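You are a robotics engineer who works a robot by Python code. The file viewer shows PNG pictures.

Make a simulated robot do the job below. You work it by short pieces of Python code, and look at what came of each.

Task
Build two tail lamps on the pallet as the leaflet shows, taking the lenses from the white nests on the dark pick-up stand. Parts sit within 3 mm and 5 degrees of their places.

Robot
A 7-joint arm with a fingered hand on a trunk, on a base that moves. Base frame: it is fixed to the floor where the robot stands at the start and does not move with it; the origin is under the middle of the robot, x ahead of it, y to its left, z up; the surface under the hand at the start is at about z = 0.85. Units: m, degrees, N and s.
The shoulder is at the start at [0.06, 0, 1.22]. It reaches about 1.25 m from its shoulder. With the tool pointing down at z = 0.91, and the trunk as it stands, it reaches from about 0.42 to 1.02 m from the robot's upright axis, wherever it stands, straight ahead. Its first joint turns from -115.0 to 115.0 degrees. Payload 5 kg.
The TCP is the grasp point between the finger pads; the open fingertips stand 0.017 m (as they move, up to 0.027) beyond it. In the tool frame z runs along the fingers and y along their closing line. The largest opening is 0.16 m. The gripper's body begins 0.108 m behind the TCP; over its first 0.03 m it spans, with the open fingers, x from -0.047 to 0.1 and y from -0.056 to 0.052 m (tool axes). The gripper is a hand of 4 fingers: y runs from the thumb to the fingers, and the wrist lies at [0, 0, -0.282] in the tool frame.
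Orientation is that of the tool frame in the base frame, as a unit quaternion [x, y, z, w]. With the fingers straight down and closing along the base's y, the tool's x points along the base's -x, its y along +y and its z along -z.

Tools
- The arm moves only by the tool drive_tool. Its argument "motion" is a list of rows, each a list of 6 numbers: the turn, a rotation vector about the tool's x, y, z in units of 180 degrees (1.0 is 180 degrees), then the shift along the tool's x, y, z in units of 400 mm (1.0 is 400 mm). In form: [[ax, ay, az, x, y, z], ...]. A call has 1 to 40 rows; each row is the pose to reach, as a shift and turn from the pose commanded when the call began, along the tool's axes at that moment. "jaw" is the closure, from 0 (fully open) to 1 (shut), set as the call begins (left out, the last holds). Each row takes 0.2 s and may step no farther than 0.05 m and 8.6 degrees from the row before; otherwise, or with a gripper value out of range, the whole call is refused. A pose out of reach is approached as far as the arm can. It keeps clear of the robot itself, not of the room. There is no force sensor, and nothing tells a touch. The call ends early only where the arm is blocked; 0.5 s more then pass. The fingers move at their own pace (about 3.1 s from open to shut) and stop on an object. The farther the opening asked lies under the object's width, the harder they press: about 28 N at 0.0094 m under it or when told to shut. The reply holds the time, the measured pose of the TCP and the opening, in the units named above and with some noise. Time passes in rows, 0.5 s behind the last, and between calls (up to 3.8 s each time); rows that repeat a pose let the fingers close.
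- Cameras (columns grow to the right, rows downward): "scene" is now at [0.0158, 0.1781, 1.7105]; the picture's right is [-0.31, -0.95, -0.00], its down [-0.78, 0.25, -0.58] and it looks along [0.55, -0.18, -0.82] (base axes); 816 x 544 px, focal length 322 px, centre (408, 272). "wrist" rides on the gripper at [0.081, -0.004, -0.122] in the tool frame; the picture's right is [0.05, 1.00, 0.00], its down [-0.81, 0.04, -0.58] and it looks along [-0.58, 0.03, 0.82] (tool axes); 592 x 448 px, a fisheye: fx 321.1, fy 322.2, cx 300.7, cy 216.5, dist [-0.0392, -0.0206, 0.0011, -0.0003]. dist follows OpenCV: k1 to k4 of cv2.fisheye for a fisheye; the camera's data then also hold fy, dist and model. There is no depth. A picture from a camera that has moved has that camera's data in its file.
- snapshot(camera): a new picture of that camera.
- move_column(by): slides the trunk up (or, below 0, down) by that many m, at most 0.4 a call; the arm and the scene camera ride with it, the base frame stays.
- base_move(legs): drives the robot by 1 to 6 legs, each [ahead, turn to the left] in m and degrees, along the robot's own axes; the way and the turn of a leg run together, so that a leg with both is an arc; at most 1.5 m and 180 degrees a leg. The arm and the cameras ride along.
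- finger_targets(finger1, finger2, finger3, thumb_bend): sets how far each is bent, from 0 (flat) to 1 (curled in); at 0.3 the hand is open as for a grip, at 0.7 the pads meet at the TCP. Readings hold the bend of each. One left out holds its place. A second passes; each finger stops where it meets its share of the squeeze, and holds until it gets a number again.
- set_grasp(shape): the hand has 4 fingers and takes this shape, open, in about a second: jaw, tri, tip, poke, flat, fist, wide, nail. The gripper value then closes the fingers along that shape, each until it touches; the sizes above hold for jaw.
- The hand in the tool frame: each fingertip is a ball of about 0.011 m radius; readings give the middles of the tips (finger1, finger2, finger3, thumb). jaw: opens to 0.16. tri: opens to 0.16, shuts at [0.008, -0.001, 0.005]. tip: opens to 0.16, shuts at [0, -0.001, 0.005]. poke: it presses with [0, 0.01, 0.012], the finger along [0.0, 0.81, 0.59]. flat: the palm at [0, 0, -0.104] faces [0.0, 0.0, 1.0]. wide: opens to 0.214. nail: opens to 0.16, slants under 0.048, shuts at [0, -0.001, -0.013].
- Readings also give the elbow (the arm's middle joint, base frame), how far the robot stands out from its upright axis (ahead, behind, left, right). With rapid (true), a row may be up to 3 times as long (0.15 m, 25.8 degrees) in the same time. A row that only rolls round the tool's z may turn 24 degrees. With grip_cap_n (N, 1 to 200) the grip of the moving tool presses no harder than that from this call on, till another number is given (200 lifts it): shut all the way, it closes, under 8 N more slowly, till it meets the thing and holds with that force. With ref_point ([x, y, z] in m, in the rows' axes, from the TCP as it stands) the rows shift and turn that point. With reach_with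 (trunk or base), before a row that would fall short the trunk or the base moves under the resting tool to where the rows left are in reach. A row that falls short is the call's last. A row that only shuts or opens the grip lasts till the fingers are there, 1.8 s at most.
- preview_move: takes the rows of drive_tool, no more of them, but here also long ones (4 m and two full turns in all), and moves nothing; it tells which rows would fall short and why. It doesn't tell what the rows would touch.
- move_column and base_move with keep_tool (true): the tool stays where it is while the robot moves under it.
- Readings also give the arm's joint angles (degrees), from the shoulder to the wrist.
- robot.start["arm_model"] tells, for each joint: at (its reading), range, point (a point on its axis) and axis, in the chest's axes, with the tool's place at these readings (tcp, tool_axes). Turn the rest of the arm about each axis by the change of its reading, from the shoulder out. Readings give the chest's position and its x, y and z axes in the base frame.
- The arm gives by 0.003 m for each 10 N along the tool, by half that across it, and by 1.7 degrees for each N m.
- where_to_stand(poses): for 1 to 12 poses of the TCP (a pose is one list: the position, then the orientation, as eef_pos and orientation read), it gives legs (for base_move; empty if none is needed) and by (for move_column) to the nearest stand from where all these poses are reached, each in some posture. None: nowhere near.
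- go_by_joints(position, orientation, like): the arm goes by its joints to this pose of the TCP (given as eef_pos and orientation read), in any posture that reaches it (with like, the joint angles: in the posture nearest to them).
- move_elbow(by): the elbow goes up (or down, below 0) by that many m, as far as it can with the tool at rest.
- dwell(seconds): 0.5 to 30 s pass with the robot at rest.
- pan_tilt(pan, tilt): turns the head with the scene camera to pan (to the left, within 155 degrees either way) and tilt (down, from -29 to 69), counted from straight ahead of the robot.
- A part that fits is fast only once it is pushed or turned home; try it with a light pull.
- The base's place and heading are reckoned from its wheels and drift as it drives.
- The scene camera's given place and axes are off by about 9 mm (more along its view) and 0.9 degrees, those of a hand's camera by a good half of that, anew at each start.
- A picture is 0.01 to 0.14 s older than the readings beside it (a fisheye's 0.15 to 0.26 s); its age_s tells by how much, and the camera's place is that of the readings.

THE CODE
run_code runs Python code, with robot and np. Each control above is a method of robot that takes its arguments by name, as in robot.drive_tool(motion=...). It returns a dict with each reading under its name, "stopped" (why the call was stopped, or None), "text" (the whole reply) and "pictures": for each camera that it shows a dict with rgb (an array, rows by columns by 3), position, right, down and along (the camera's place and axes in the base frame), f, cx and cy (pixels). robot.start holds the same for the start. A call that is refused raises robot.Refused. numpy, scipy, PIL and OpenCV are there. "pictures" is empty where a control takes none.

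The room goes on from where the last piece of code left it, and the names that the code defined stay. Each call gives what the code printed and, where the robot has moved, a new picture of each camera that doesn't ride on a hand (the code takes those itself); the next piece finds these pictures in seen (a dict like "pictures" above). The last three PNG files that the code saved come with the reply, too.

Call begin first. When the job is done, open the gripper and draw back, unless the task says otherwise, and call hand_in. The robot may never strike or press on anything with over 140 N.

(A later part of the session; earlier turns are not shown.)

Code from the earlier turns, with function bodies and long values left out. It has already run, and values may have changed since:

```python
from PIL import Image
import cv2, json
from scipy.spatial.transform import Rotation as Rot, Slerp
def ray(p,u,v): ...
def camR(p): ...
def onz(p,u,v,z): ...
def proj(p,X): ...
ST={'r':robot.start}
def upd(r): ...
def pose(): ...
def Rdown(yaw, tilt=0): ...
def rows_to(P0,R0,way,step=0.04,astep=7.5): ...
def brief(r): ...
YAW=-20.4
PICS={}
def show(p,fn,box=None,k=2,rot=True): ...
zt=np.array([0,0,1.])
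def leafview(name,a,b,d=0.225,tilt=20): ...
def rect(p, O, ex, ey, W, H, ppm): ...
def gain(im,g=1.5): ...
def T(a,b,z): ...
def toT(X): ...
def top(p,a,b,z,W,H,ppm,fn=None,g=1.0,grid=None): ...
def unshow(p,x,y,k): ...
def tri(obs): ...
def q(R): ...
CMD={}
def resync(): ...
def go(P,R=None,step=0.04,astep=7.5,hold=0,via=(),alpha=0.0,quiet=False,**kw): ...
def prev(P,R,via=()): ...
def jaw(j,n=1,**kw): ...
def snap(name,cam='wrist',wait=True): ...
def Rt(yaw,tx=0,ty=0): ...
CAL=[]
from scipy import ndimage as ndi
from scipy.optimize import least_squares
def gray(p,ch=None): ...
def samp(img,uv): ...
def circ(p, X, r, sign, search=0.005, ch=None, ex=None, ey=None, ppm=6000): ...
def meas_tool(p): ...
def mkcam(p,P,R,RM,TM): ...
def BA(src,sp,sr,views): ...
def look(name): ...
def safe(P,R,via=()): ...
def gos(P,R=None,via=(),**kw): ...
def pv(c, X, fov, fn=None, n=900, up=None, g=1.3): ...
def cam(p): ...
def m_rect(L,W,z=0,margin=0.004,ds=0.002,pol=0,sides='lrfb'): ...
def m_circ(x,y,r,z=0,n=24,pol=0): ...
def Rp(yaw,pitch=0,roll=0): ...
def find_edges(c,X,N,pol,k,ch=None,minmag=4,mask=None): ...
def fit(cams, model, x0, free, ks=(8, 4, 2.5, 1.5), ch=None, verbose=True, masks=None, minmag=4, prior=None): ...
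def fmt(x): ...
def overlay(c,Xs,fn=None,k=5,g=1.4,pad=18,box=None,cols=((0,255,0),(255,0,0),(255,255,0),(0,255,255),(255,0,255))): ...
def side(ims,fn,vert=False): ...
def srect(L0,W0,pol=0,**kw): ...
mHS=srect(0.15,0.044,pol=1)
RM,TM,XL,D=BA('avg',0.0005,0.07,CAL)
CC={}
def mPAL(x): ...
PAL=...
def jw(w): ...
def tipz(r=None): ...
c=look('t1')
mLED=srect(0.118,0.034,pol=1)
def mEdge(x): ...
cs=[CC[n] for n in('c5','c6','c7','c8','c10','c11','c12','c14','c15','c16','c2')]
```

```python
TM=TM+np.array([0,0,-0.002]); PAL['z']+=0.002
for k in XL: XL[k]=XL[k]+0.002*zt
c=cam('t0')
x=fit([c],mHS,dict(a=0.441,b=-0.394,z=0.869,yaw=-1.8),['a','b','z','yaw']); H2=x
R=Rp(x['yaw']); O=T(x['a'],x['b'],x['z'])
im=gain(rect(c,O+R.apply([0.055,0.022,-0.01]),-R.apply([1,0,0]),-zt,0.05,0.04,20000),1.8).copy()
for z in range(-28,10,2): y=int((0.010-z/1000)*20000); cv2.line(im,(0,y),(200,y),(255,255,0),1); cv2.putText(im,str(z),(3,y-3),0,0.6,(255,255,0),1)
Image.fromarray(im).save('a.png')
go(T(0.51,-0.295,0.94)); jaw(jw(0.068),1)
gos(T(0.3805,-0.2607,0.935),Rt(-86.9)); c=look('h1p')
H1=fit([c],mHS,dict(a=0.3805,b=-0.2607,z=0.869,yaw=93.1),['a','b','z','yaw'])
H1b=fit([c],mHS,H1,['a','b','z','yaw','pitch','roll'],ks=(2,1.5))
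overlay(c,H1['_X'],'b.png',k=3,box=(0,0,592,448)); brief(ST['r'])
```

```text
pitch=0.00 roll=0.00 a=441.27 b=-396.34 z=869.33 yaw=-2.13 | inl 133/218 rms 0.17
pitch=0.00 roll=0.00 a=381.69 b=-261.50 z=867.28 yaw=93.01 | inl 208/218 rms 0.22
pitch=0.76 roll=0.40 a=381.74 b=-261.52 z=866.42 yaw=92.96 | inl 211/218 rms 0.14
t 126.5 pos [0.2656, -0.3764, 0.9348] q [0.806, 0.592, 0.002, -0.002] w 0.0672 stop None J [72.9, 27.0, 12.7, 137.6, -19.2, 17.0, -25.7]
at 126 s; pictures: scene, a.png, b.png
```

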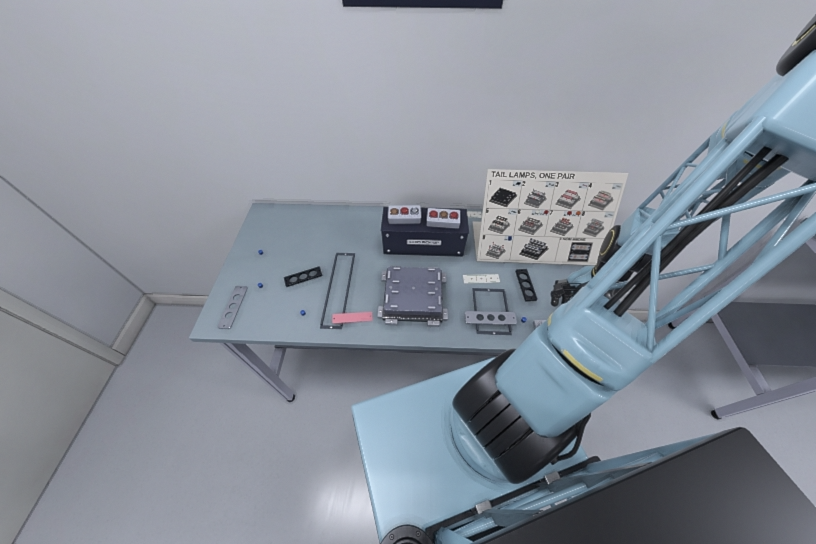

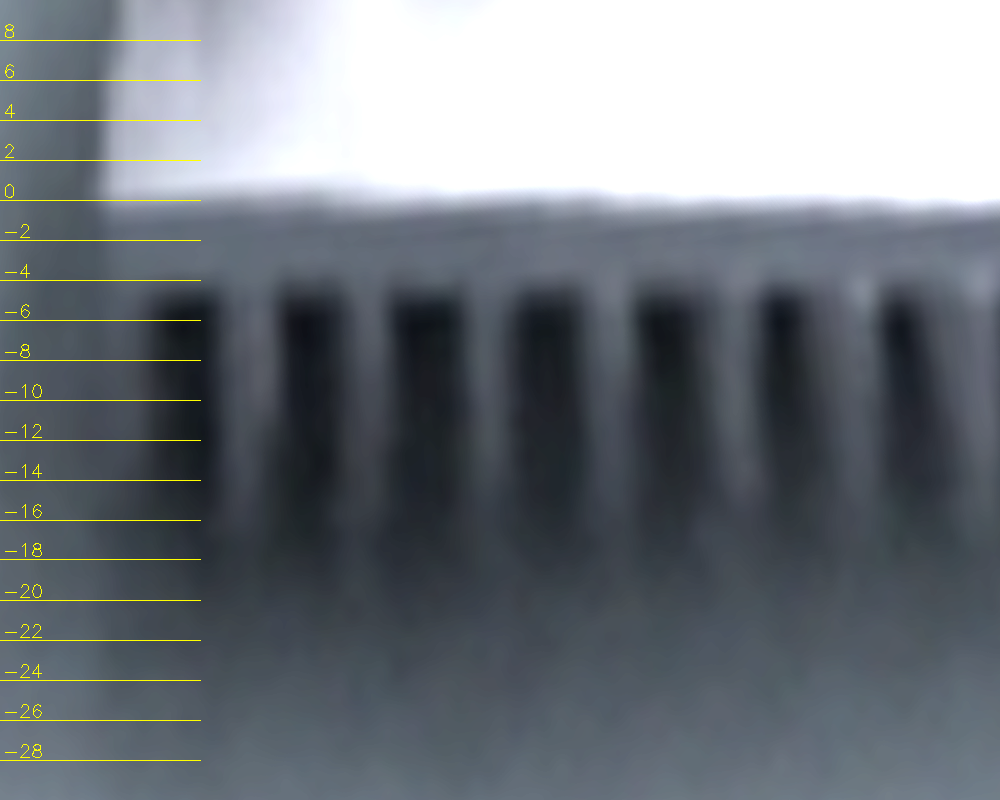

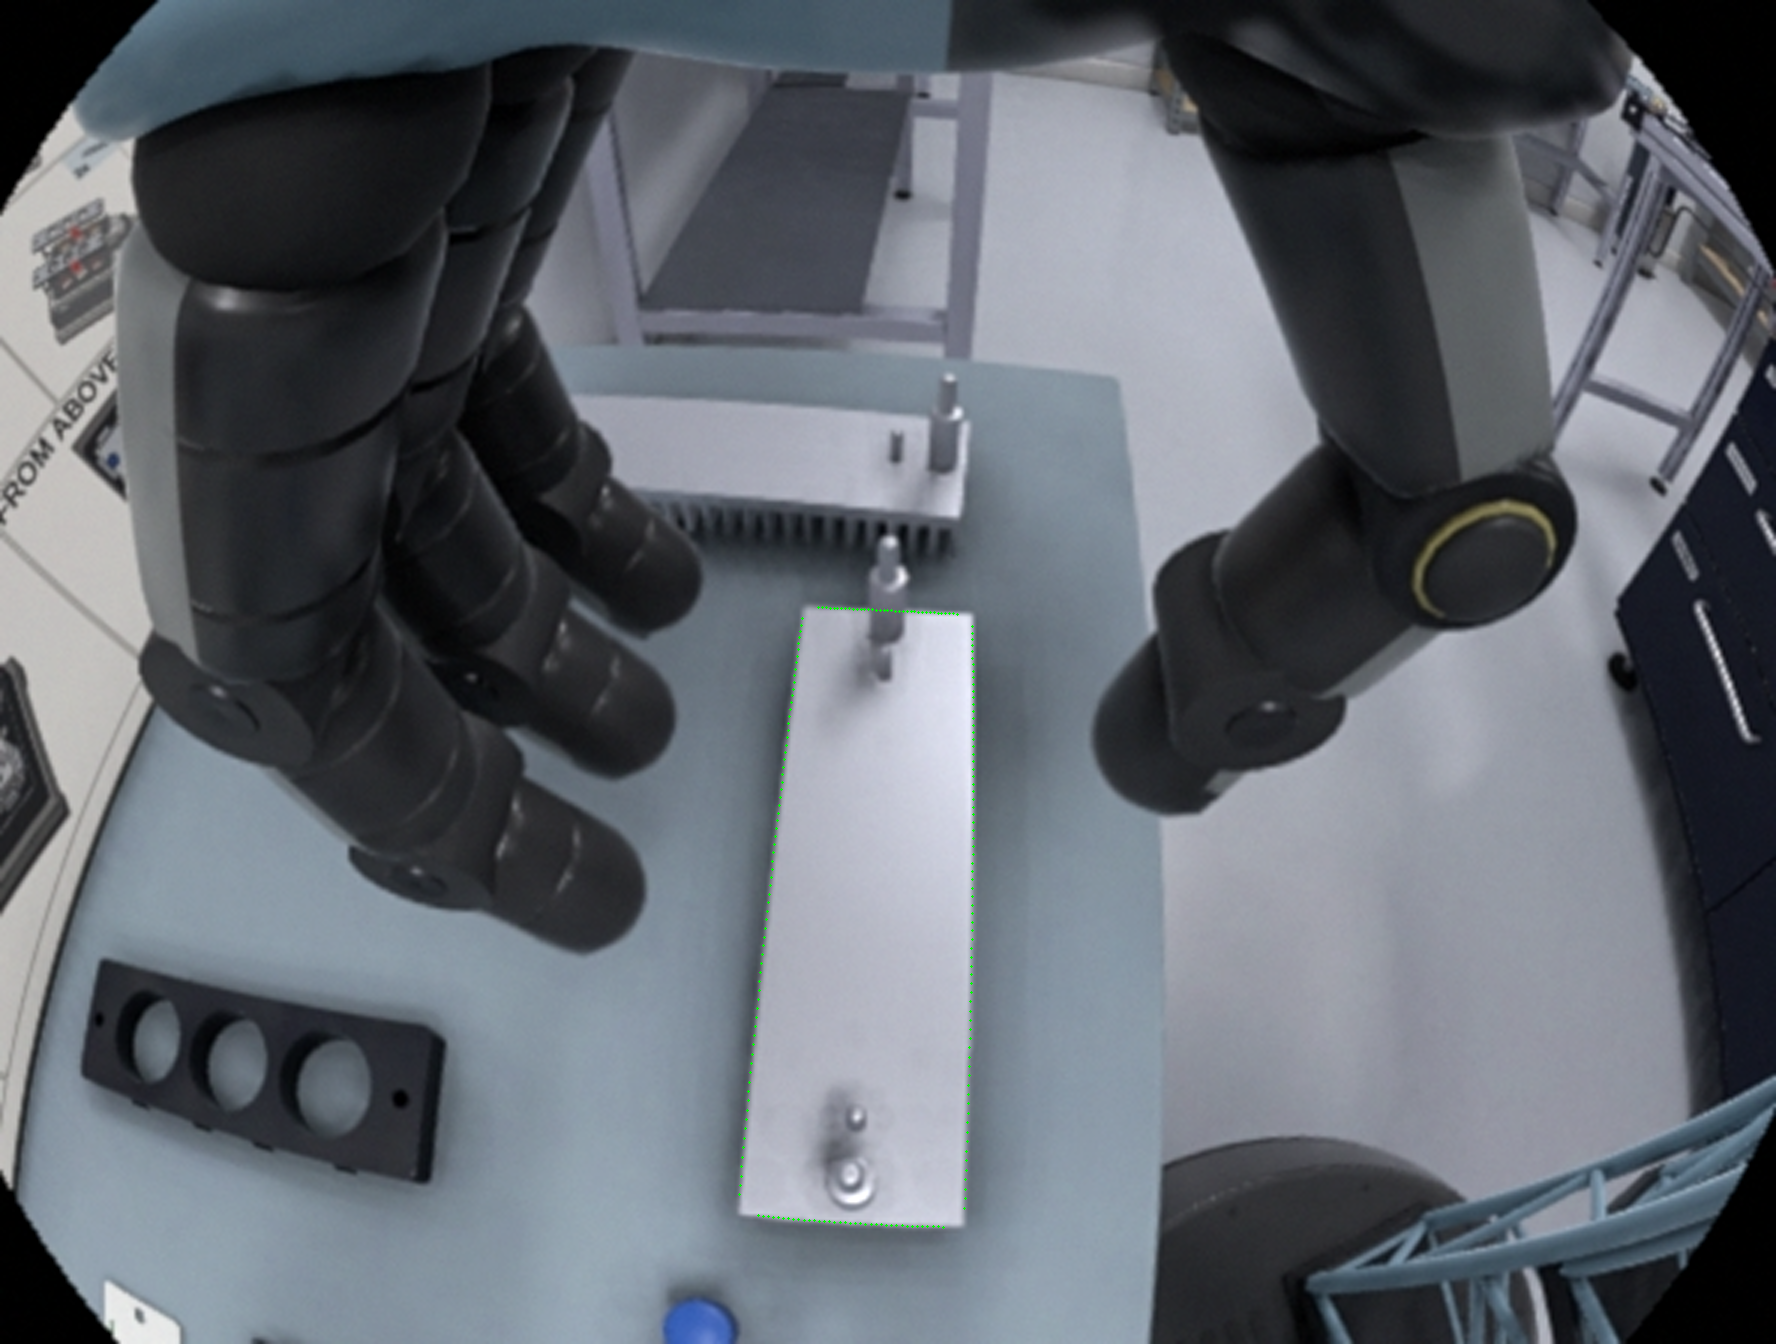

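```python
def fit(cams,model,x0,free,ks=(8,4,2.5,1.5),ch=None,verbose=True,masks=None,minmag=4,prior=None):
    x=dict(pitch=0.,roll=0.,bias=0.); x.update(x0)
    sc={k:(1.0 if k in('yaw','pitch','roll','bias') else 1e-3) for k in free}
    def world(x):
        M=model(x); R=Rp(x['yaw'],x['pitch'],x['roll']); return T(x['a'],x['b'],x['z'])+R.apply(M[:,:3]),R.apply(M[:,3:6]),M[:,6]
    for k in ks:
        X,N,pol=world(x); D=[find_edges(c,X,N,pol,k,ch,minmag,None if masks is None else masks[i]) for i,c in enumerate(cams)]
        def f(v):
            y=dict(x); y.update({kk:x[kk]+vv*sc[kk] for kk,vv in zip(free,v)}); X,_,_=world(y)
            r=[((proj(c,X[d[2]])-d[0][d[2]])*d[1][d[2]]).sum(1)+y['bias']*pol[d[2]] for c,d in zip(cams,D)]
            if prior: r.append(np.array([(y[kk]-m)/sd*0.3 for kk,(m,sd) in prior.items()]))
            return np.concatenate(r)
        s=least_squares(f,np.zeros(len(free)),loss='cauchy',f_scale=max(0.3,k/8))
        x.update({kk:x[kk]+vv*sc[kk] for kk,vv in zip(free,s.x)})
    r=s.fun; x['_n']=int((np.abs(r)<0.6).sum()); x['_N']=len(X)*len(cams); x['_rms']=float(np.sqrt(np.mean(r[np.abs(r)<0.6]**2))); x['_D']=D; x['_X']=world(x)[0]
    if verbose: print(fmt(x))
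    return x
def fmt(x): return ' '.join('%s=%.2f'%(k,v*(1 if k in('yaw','pitch','roll','bias') else 1000)) for k,v in x.items() if k[0]!='_')+(' | inl %d/%d rms %.2f'%(x['_n'],x['_N'],x['_rms']) if '_n' in x else '')
def x2pose(x): return T(x['a'],x['b'],x['z']),Rp(x['yaw'],x.get('pitch',0),x.get('roll',0))
def pose2x(P,R,like=None):
    y,p_,r_=R.as_euler('ZYX',degrees=True); t=toT(P); x={k:v for k,v in (like or {}).items() if k[0]!='_'}
    x.update(a=t[0],b=t[1],z=t[2],yaw=(y-YAW+180)%360-180,pitch=p_,roll=r_); return x
def inhand(c,x):
    P,R=x2pose(x); return c['toolR'].inv().apply(P-c['toolP']),c['toolR'].inv()*R
def fromhand(c,G,like=None): return pose2x(c['toolP']+c['toolR'].apply(G[0]),c['toolR']*G[1],like)
def gstr(G): 
    e=(Rot.from_euler('y',180,degrees=True).inv()*G[1]).as_euler('ZYX',degrees=True); return 'inhand %s ypr %s'%((G[0]*1000).round(2),e.round(2))
ALL6=['a','b','z','yaw','pitch','roll']
H1=fit([c],mHS,H1,['a','b','z','yaw','bias'],ks=(2,1.5))
R=Rt(H1['yaw']-180); P=T(H1['a'],H1['b'],0.870)+R.apply([0,0.001,0])
go(P+0.02*zt,R); go(P,R,step=0.008)
c=look('h1g0'); x=fit([c],mHS,H1,['a','b','z','yaw']); print(gstr(inhand(c,x)))
r=jaw(1,3,grip_cap_n=18); print(r['width'],r['fingertips'])
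c=look('h1g1'); x=fit([c],mHS,x,ALL6); print(gstr(inhand(c,x))); G=inhand(c,x)
go(P+0.04*zt,step=0.01); c=look('h1g2'); x=fit([c],mHS,fromhand(c,G,x),ALL6); G=inhand(c,x); print(gstr(G),ST['r']['width'])
overlay(c,x['_X'],'b.png',k=3,box=(0,0,592,448)); brief(ST['r'])
```

```text
pitch=0.00 roll=0.00 bias=-0.25 a=381.66 b=-261.26 z=868.01 yaw=92.97 | inl 211/218 rms 0.18
pitch=0.00 roll=0.00 bias=-0.25 a=380.59 b=-261.13 z=867.99 yaw=93.11 | inl 208/218 rms 0.20
inhand [ 0.05 -1.98  2.54] ypr [-1.7983e+02 -6.0000e-02 -7.0000e-02]
0.0394 [[0.0295, 0.029, 0.0072], [-0.0007, 0.0299, 0.0057], [-0.0298, 0.0294, 0.0062], [0.0, -0.0326, 0.0041]]
pitch=0.21 roll=0.46 bias=-0.25 a=381.22 b=-261.16 z=867.94 yaw=93.77 | inl 188/218 rms 0.19
inhand [ 0.03 -1.27  2.6 ] ypr [-179.17    0.21    0.43]
pitch=0.97 roll=0.61 bias=-0.25 a=381.42 b=-261.61 z=906.73 yaw=93.71 | inl 160/218 rms 0.23
inhand [-0.12 -1.19  3.32] ypr [-179.2     0.82    0.51] 0.0394
t 132.9 pos [0.2679, -0.3777, 0.9103] q [0.806, 0.592, -0.001, 0.0] w 0.0394 stop None J [69.7, 30.2, 9.4, 137.3, -20.6, 13.7, -24.0]
at 133 s; pictures: scene, b.png
```

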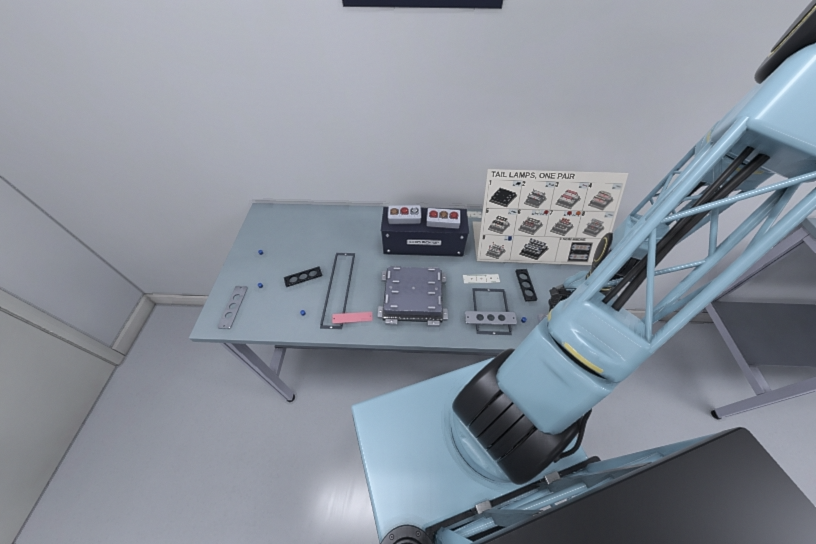

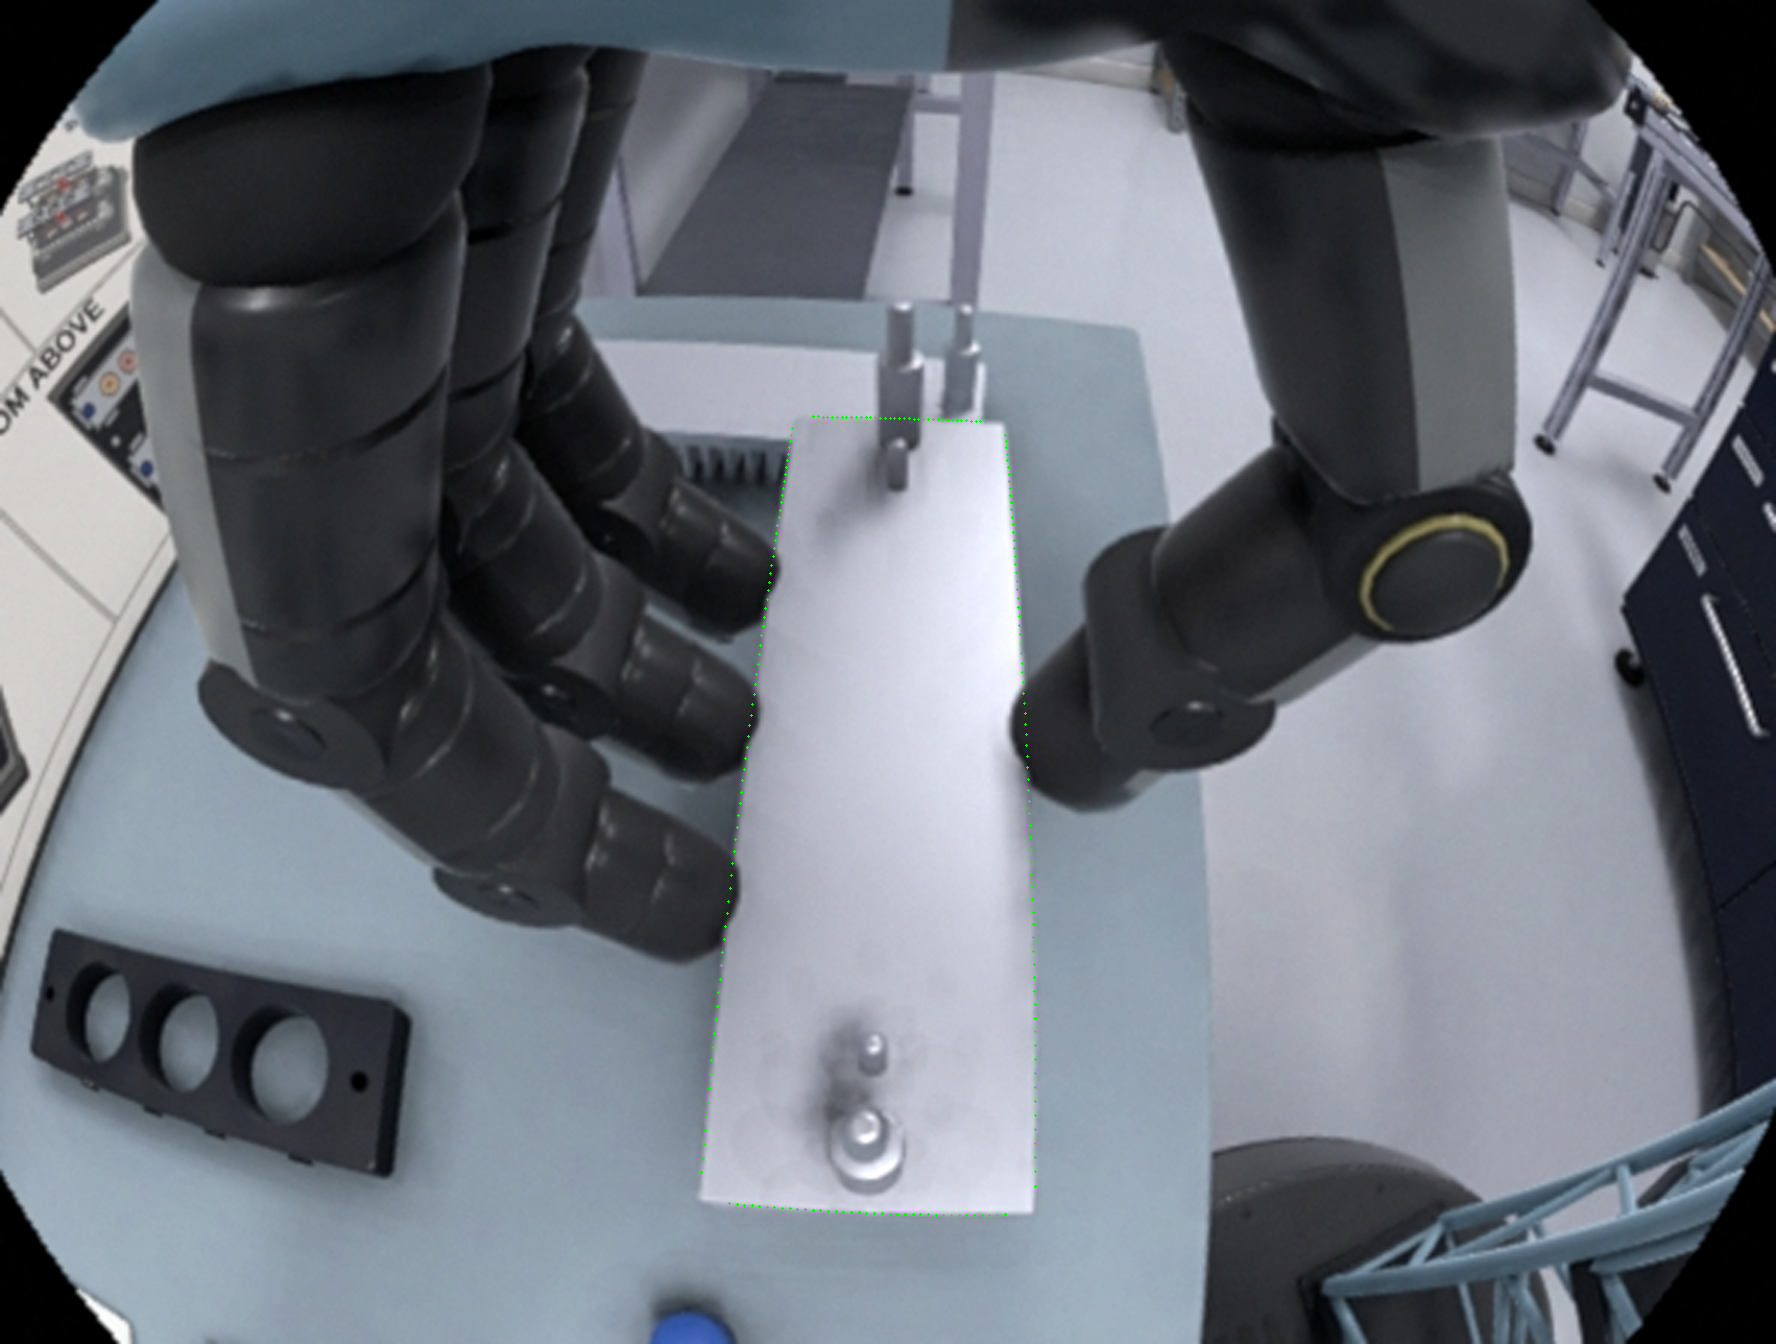

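```python
SEAT={'N':0.48036-0.044,'F':0.48036+0.044}; SB=0.17446; ZP=0.8962
PALN=dict(PAL); PALN.update(w=0.005,l1=0.02,l2=0.028,na=0.044,ga=0.02525,sb=0.055,gb=0.07825,bias=0.1)
def darkmask(c,th=62,d=2):
    m=ndi.gaussian_filter(gray(c),0.8)<th
    m=ndi.binary_opening(m,iterations=3); return ndi.binary_dilation(m,iterations=d)
def polymask(c,X,d=2):
    m=np.zeros(c['rgb'].shape[:2],np.uint8); cv2.fillConvexPoly(m,cv2.convexHull(np.round(proj(c,X)).astype(np.int32)),1); return ndi.binary_dilation(m,iterations=d)
def boxpts(x,L,W,z0,z1):
    P,R=x2pose(x); return P+R.apply(np.vstack([m_rect(L,W,z,0,0.005)[:,:3] for z in(z0,z1)]))
def mPAL2(x):
    return np.vstack([mPAL(x)]+[m_circ(0,y,0.0046,-0.0046,16,1) for y in(-0.07,0,0.07)])
def tool_for(G,Pt,Rt_):
    R=Rt_*G[1].inv(); return Pt-R.apply(G[0]),R
def corr(c,G,Pt,Rt_):
    # new command that puts the held part at (Pt,Rt_), both as seen in picture c
    P,R=tool_for(G,Pt,Rt_); dR=R*c['toolR'].inv()
    return CMD['P']+(P-c['toolP']),dR*CMD['R']
Pt=T(SEAT['N'],SB,ZP+0.018+0.02); P,R=tool_for(G,Pt,Rp(90))
gos(P,R,via=[(T(0.385,-0.26,0.97),Rt(-90)),(T(0.48,-0.05,0.99),Rt(-90)),(P+0.04*zt,R)],step=0.03)
c=look('h1h0'); x=fit([c],mHS,fromhand(c,G,x),ALL6,ks=(4,2,1.5)); G=inhand(c,x); print(gstr(G))
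mk=darkmask(c,45)|polymask(c,boxpts(x,0.15,0.044,0,-0.018))
pl=fit([c],mPAL2,PALN,['a','b','z','yaw'],ks=(4,2,1.5),masks=[mk])
overlay(c,[x['_X'],pl['_X']],'b.png',k=3,box=(0,0,592,448)); brief(ST['r'])
```

```text
pitch=0.06 roll=-0.63 bias=-0.25 a=438.70 b=176.16 z=936.36 yaw=89.93 | inl 172/218 rms 0.25
inhand [-0.22 -1.35  2.72] ypr [-179.41    0.72   -0.23]
pitch=0.00 roll=0.00 bias=0.10 a=481.62 b=175.41 z=902.57 yaw=0.06 w=5.00 l1=20.00 l2=28.00 na=44.00 ga=25.25 sb=55.00 gb=78.25 | inl 99/320 rms 0.27
t 138.1 pos [0.4719, 0.0112, 0.9385] q [0.824, 0.566, 0.006, -0.001] w 0.0393 stop None J [9.5, 25.5, 11.9, 140.3, -18.2, 14.7, 39.9]
at 138 s; pictures: scene, b.png
```

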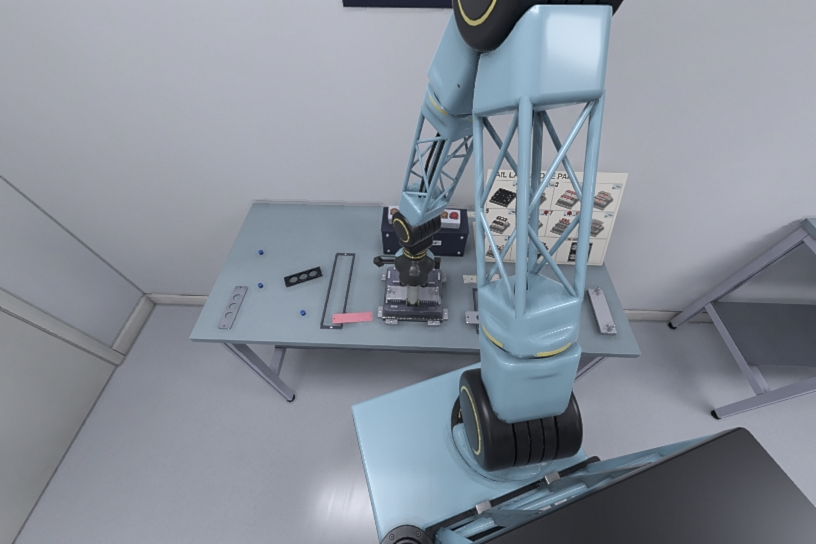

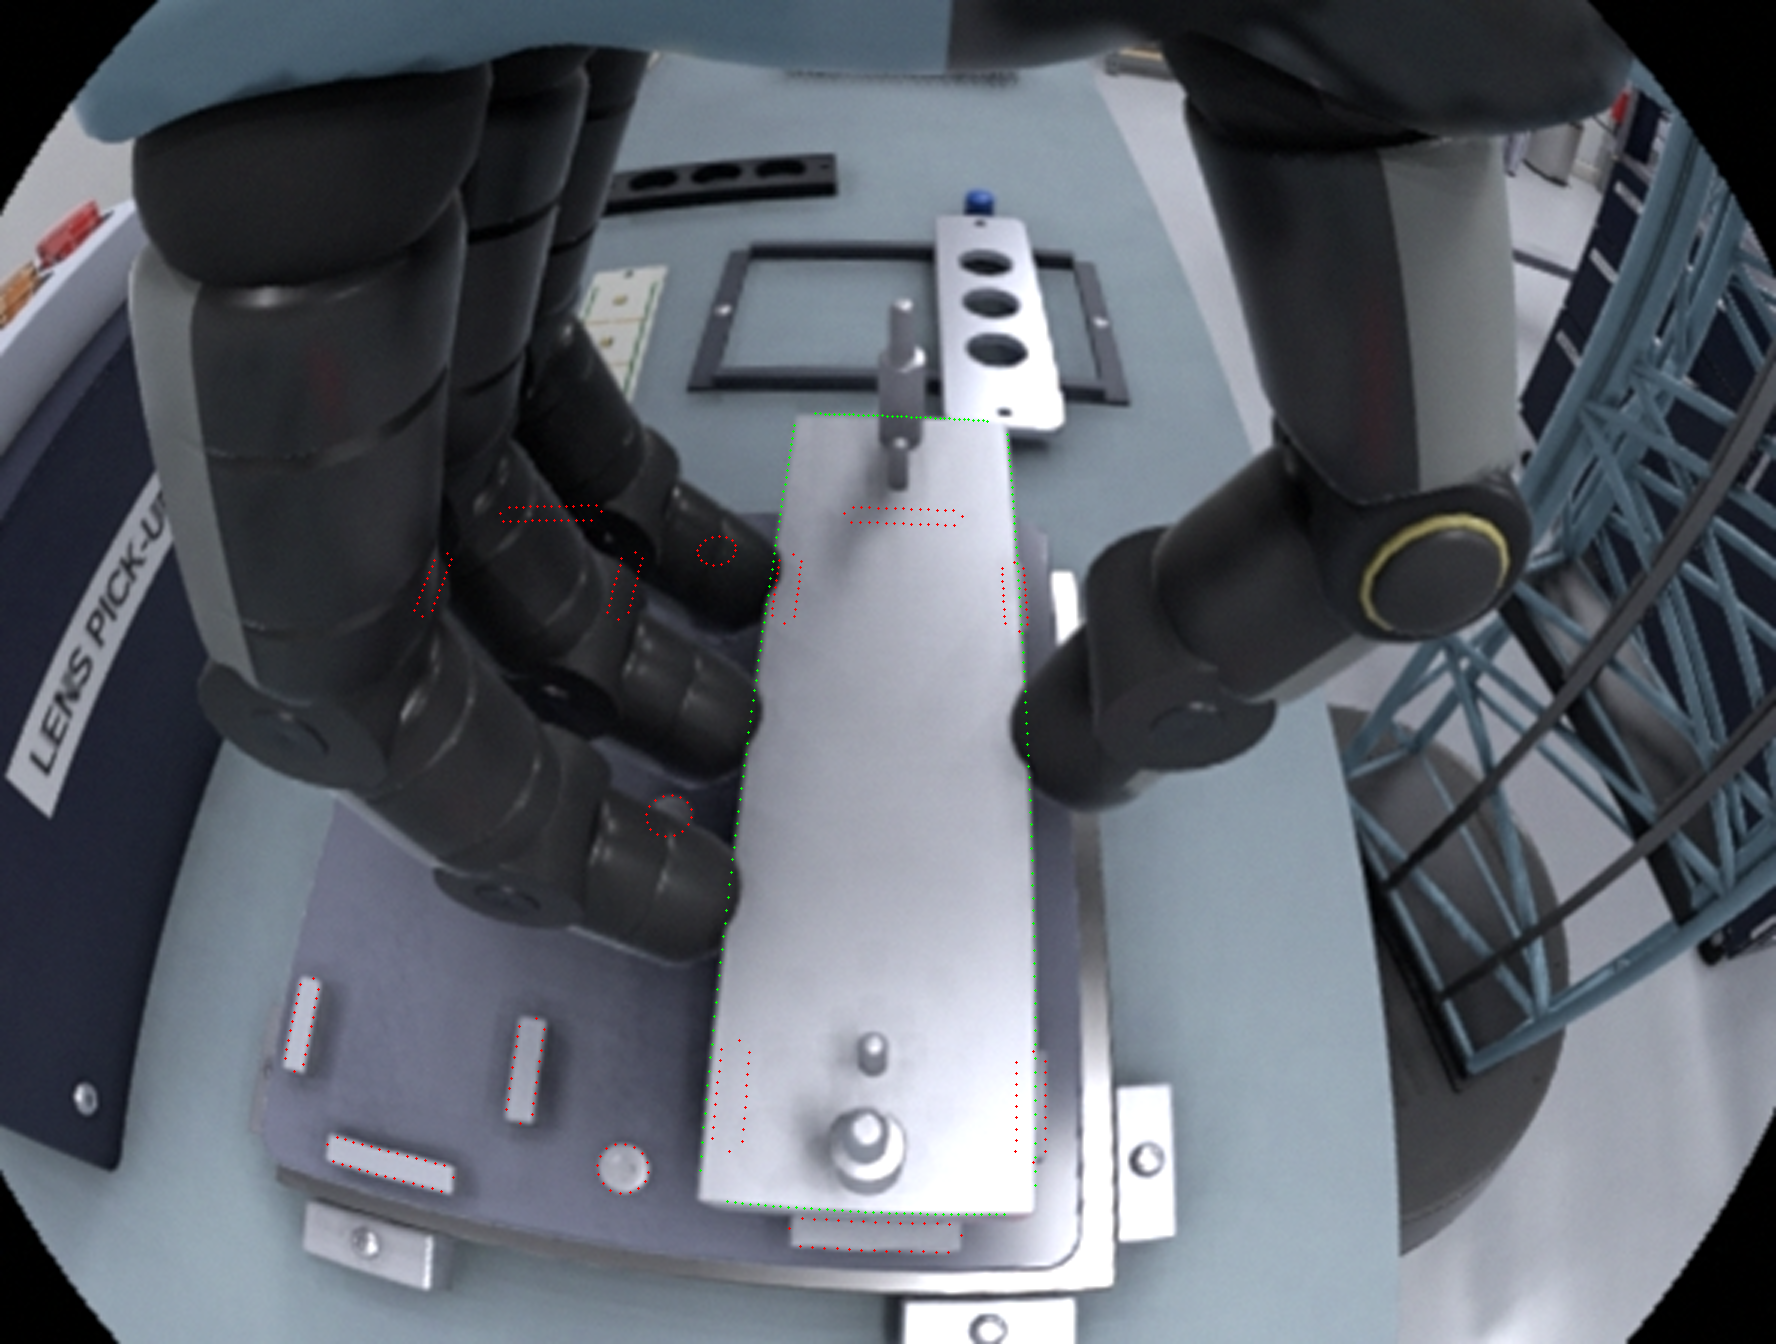

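```python
def hs_step(seat,h,name,G,x,move=True):
    c=look(name); x=fit([c],mHS,fromhand(c,G,x),ALL6,ks=(4,2,1.5),verbose=False); G=inhand(c,x)
    mk=darkmask(c,45)|polymask(c,boxpts(x,0.15,0.044,0,-0.018))
    pl=fit([c],mPAL2,PALN,['a','b','z'],ks=(4,2,1.5),masks=[mk],verbose=False)
    s=0.044*(1 if seat=='F' else -1); yaw=0.08+(90 if x['yaw']>0 else -90)
    print('off a %.2f b %.2f  bottom above pallet %.2f yaw %.2f pitch %.2f roll %.2f'%((x['a']-pl['a']-s)*1e3,(x['b']-pl['b'])*1e3,(x['z']-0.018-pl['z']+0.005)*1e3,x['yaw']-yaw,x['pitch'],x['roll']),gstr(G),x['_n'],pl['_n'])
    if move:
        P,R=corr(c,G,T(pl['a']+s,pl['b'],pl['z']-0.005+0.018+h),Rp(yaw)); go(P,R,step=0.005)
    return c,G,x,pl
c,G,x,pl=hs_step('N',0.008,'h1h1',G,x)
c,G,x,pl=hs_step('N',0.0065,'h1h2',G,x)
c,G,x,pl=hs_step('N',0.0065,'h1h3',G,x,False)
overlay(c,[x['_X'],pl['_X']],'b.png',k=3,box=(0,0,592,448));
```

```text
off a 1.06 b 0.78  bottom above pallet 20.94 yaw -0.15 pitch 0.04 roll -0.63 inhand [-0.22 -1.35  2.74] ypr [-179.41    0.69   -0.23] 175 103
off a -0.78 b -0.22  bottom above pallet 7.75 yaw -0.22 pitch 0.03 roll 1.02 inhand [-0.2  -1.25  2.63] ypr [-179.37    0.74    0.86] 176 96
off a 0.64 b -0.08  bottom above pallet 6.16 yaw 0.26 pitch -0.10 roll -0.13 inhand [-0.19 -1.26  2.65] ypr [-179.37    0.74    0.78] 179 104
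at 141 s; pictures: scene, b.png
```

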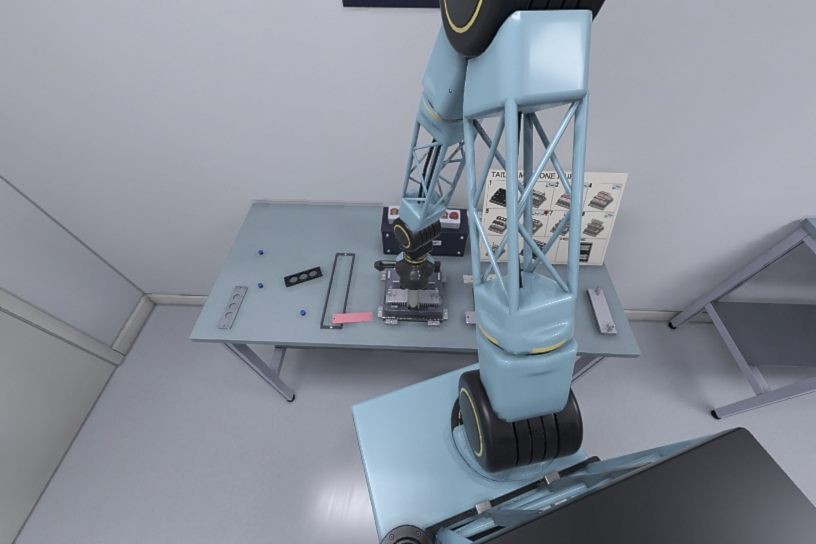

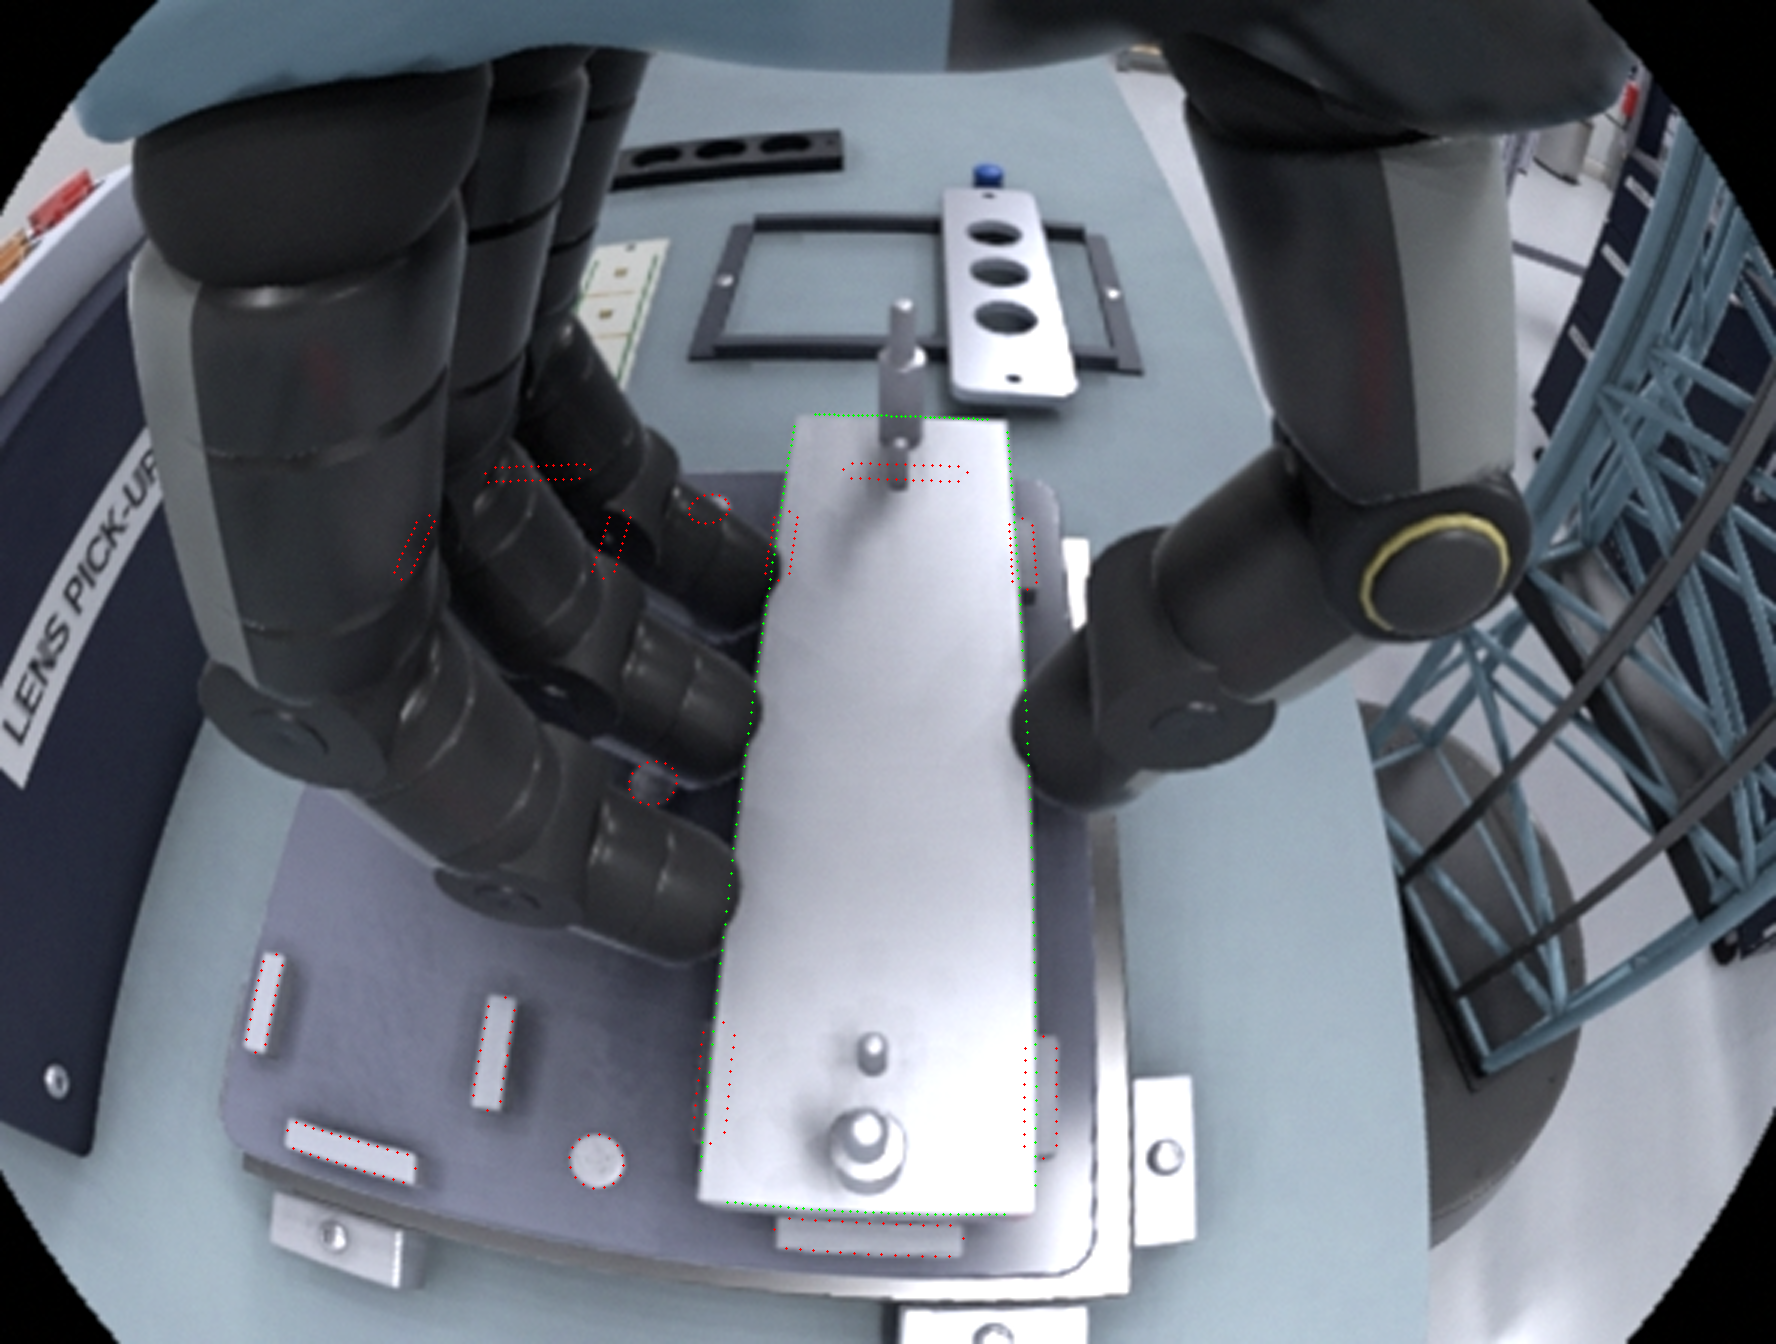

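```python
def nudge(da=0,db=0,dz=0,dyaw=0,step=0.003,**kw):
    return go(CMD['P']+T(da,db,dz)/1000,Rot.from_euler('z',dyaw,degrees=True)*CMD['R'],step=step,**kw)
nudge(-0.5,0.05,0,-0.2); c,G,x,pl=hs_step('N',0,'h1h4',G,x,False)
nudge(0,0,-2.0); c,G,x,pl=hs_step('N',0,'h1h5',G,x,False)
nudge(0,0,-2.0); c,G,x,pl=hs_step('N',0,'h1h6',G,x,False)
overlay(c,[x['_X'],pl['_X']],'b.png',k=3,box=(0,0,592,448));
```

```text
off a -0.21 b -0.95  bottom above pallet 6.53 yaw -0.18 pitch -0.02 roll -0.03 inhand [-0.2  -1.27  2.66] ypr [-179.38    0.77    0.82] 177 115
off a 0.07 b -0.68  bottom above pallet 4.21 yaw -0.12 pitch -0.04 roll -0.16 inhand [-0.19 -1.27  2.66] ypr [-179.36    0.74    0.72] 178 117
off a 0.17 b -0.60  bottom above pallet 2.89 yaw -0.14 pitch 0.01 roll -0.30 inhand [-0.19 -1.28  2.66] ypr [-179.36    0.76    0.51] 175 109
at 144 s; pictures: scene, b.png
```

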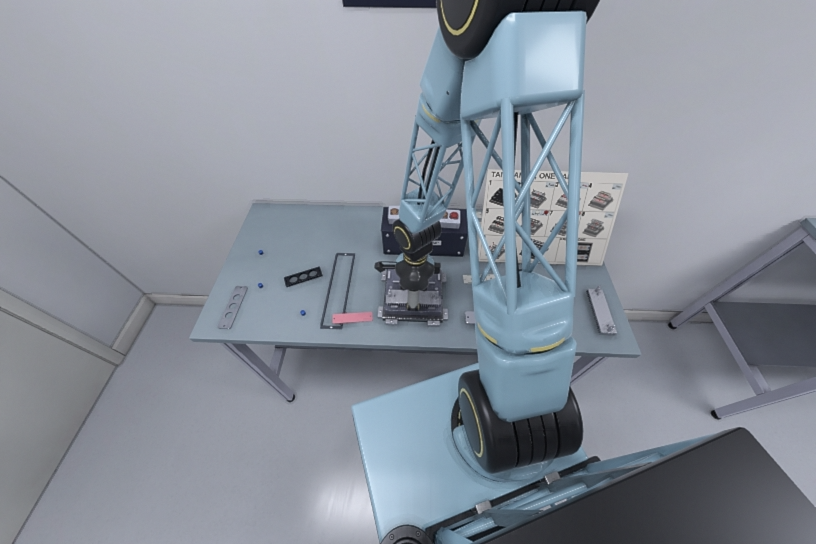

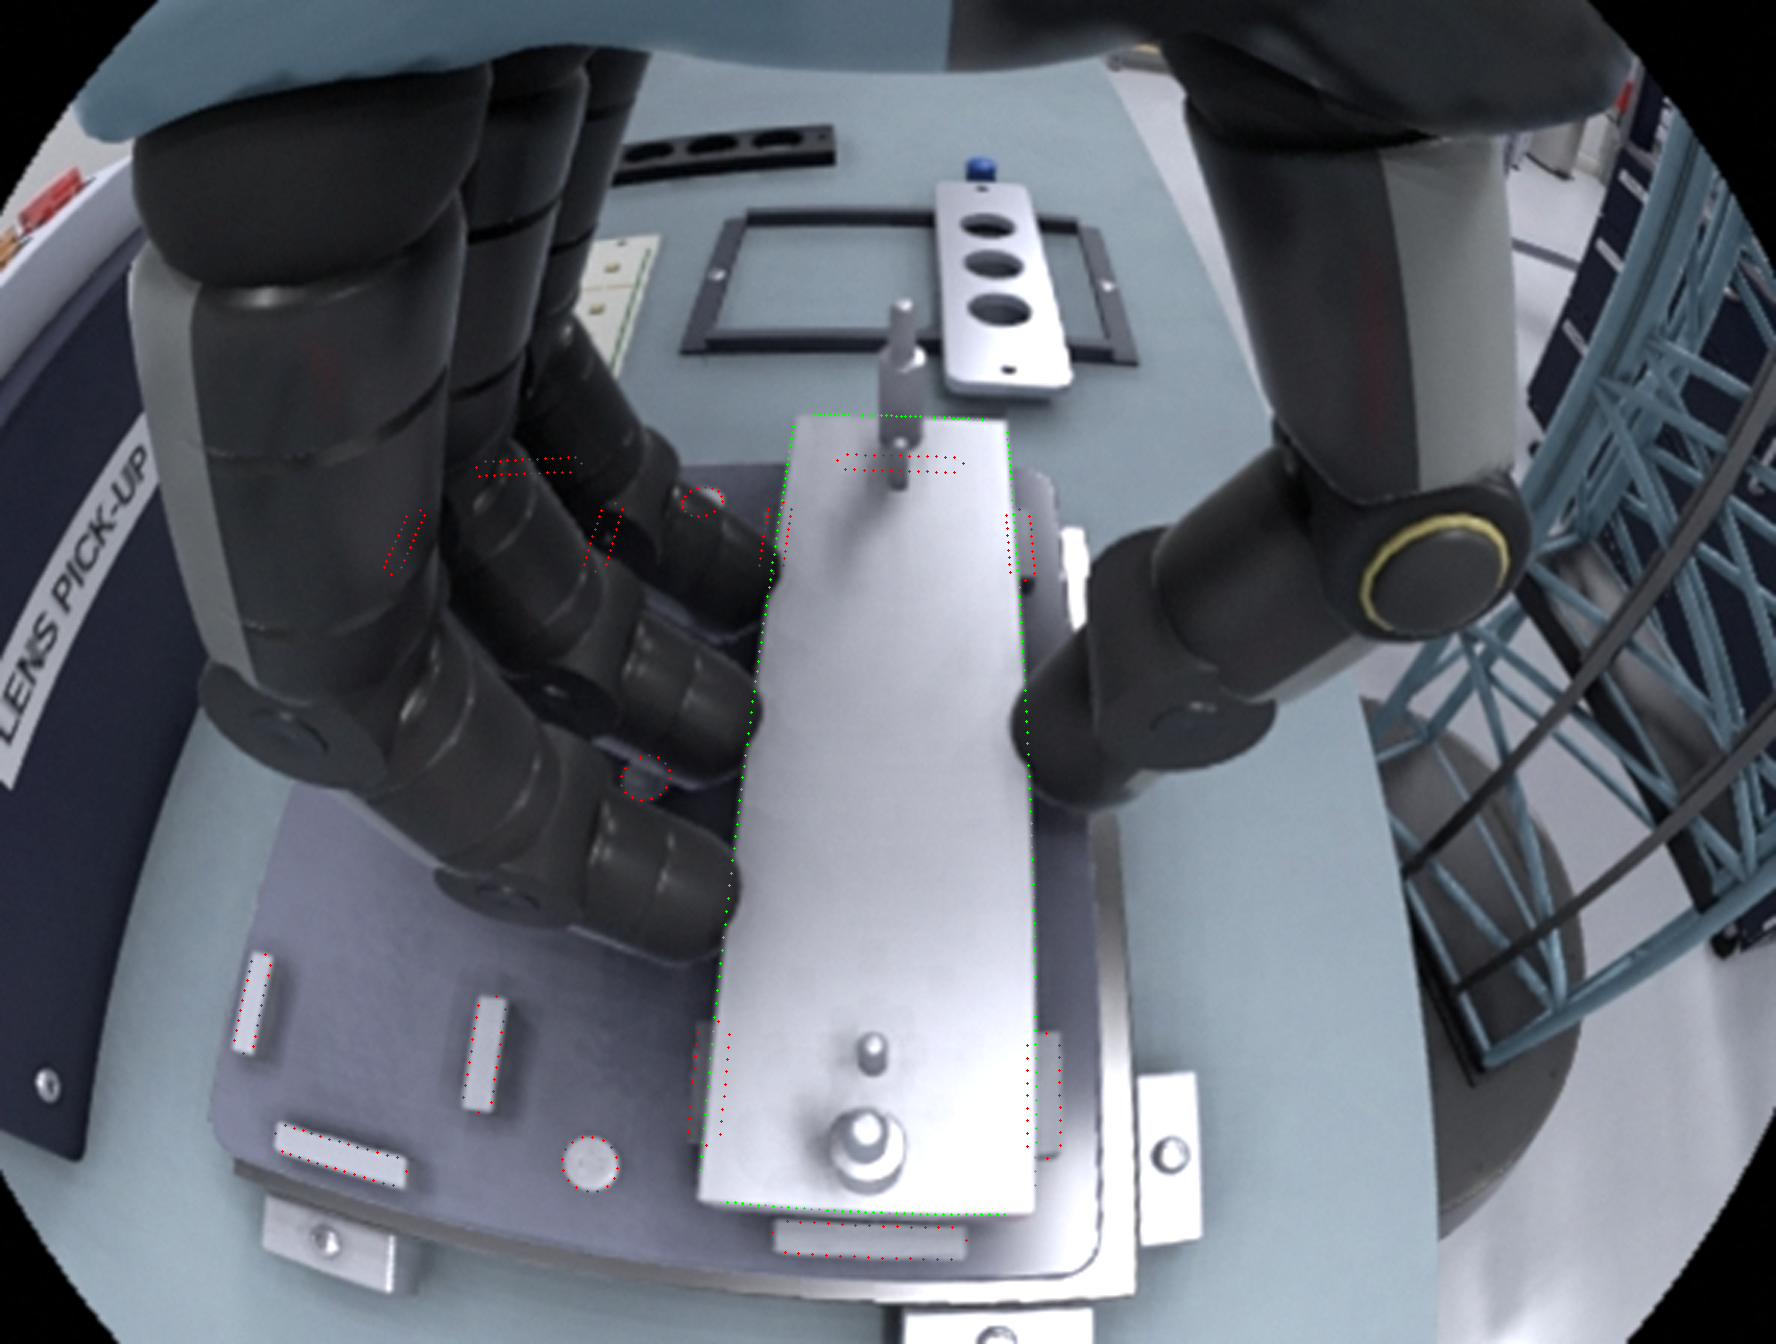

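```python
nudge(0,0.3,-2.5); c,G,x,pl=hs_step('N',0,'h1h7',G,x,False)
nudge(0,0,-1.2); c,G,x,pl=hs_step('N',0,'h1h8',G,x,False)
r=jaw(jw(0.06),2); print(r['width'])
c,G,x,pl=hs_step('N',0,'h1h9',G,x,False)
go(CMD['P']+0.08*zt,step=0.015); c=look('h1done')
x=fit([c],mHS,x,ALL6); pl=fit([c],mPAL2,PALN,['a','b','z'],ks=(4,2,1.5),masks=[darkmask(c,45)|polymask(c,boxpts(x,0.15,0.044,0,-0.018))])
overlay(c,[x['_X'],pl['_X']],'b.png',k=3,box=(0,0,592,448));
```

```text
off a 0.11 b -0.68  bottom above pallet -0.40 yaw -0.11 pitch 0.18 roll -0.34 inhand [-0.14 -1.44  2.75] ypr [-179.27    0.82    0.52] 176 121
off a -0.03 b -0.62  bottom above pallet -1.96 yaw -0.15 pitch 0.28 roll -0.61 inhand [-0.13 -1.74  2.85] ypr [-179.31    1.      0.21] 178 113
0.0605
off a 0.21 b -0.58  bottom above pallet -1.91 yaw -0.11 pitch 0.05 roll 0.11 inhand [-0.17 -1.56  2.73] ypr [-179.28    0.75    0.95] 187 122
pitch=-0.29 roll=1.70 bias=-0.25 a=435.33 b=174.03 z=913.53 yaw=89.93 | inl 209/218 rms 0.22
pitch=0.00 roll=0.00 bias=0.10 a=479.11 b=174.32 z=901.68 yaw=0.08 w=5.00 l1=20.00 l2=28.00 na=44.00 ga=25.25 sb=55.00 gb=78.25 | inl 158/320 rms 0.25
at 150 s; pictures: scene, b.png
```

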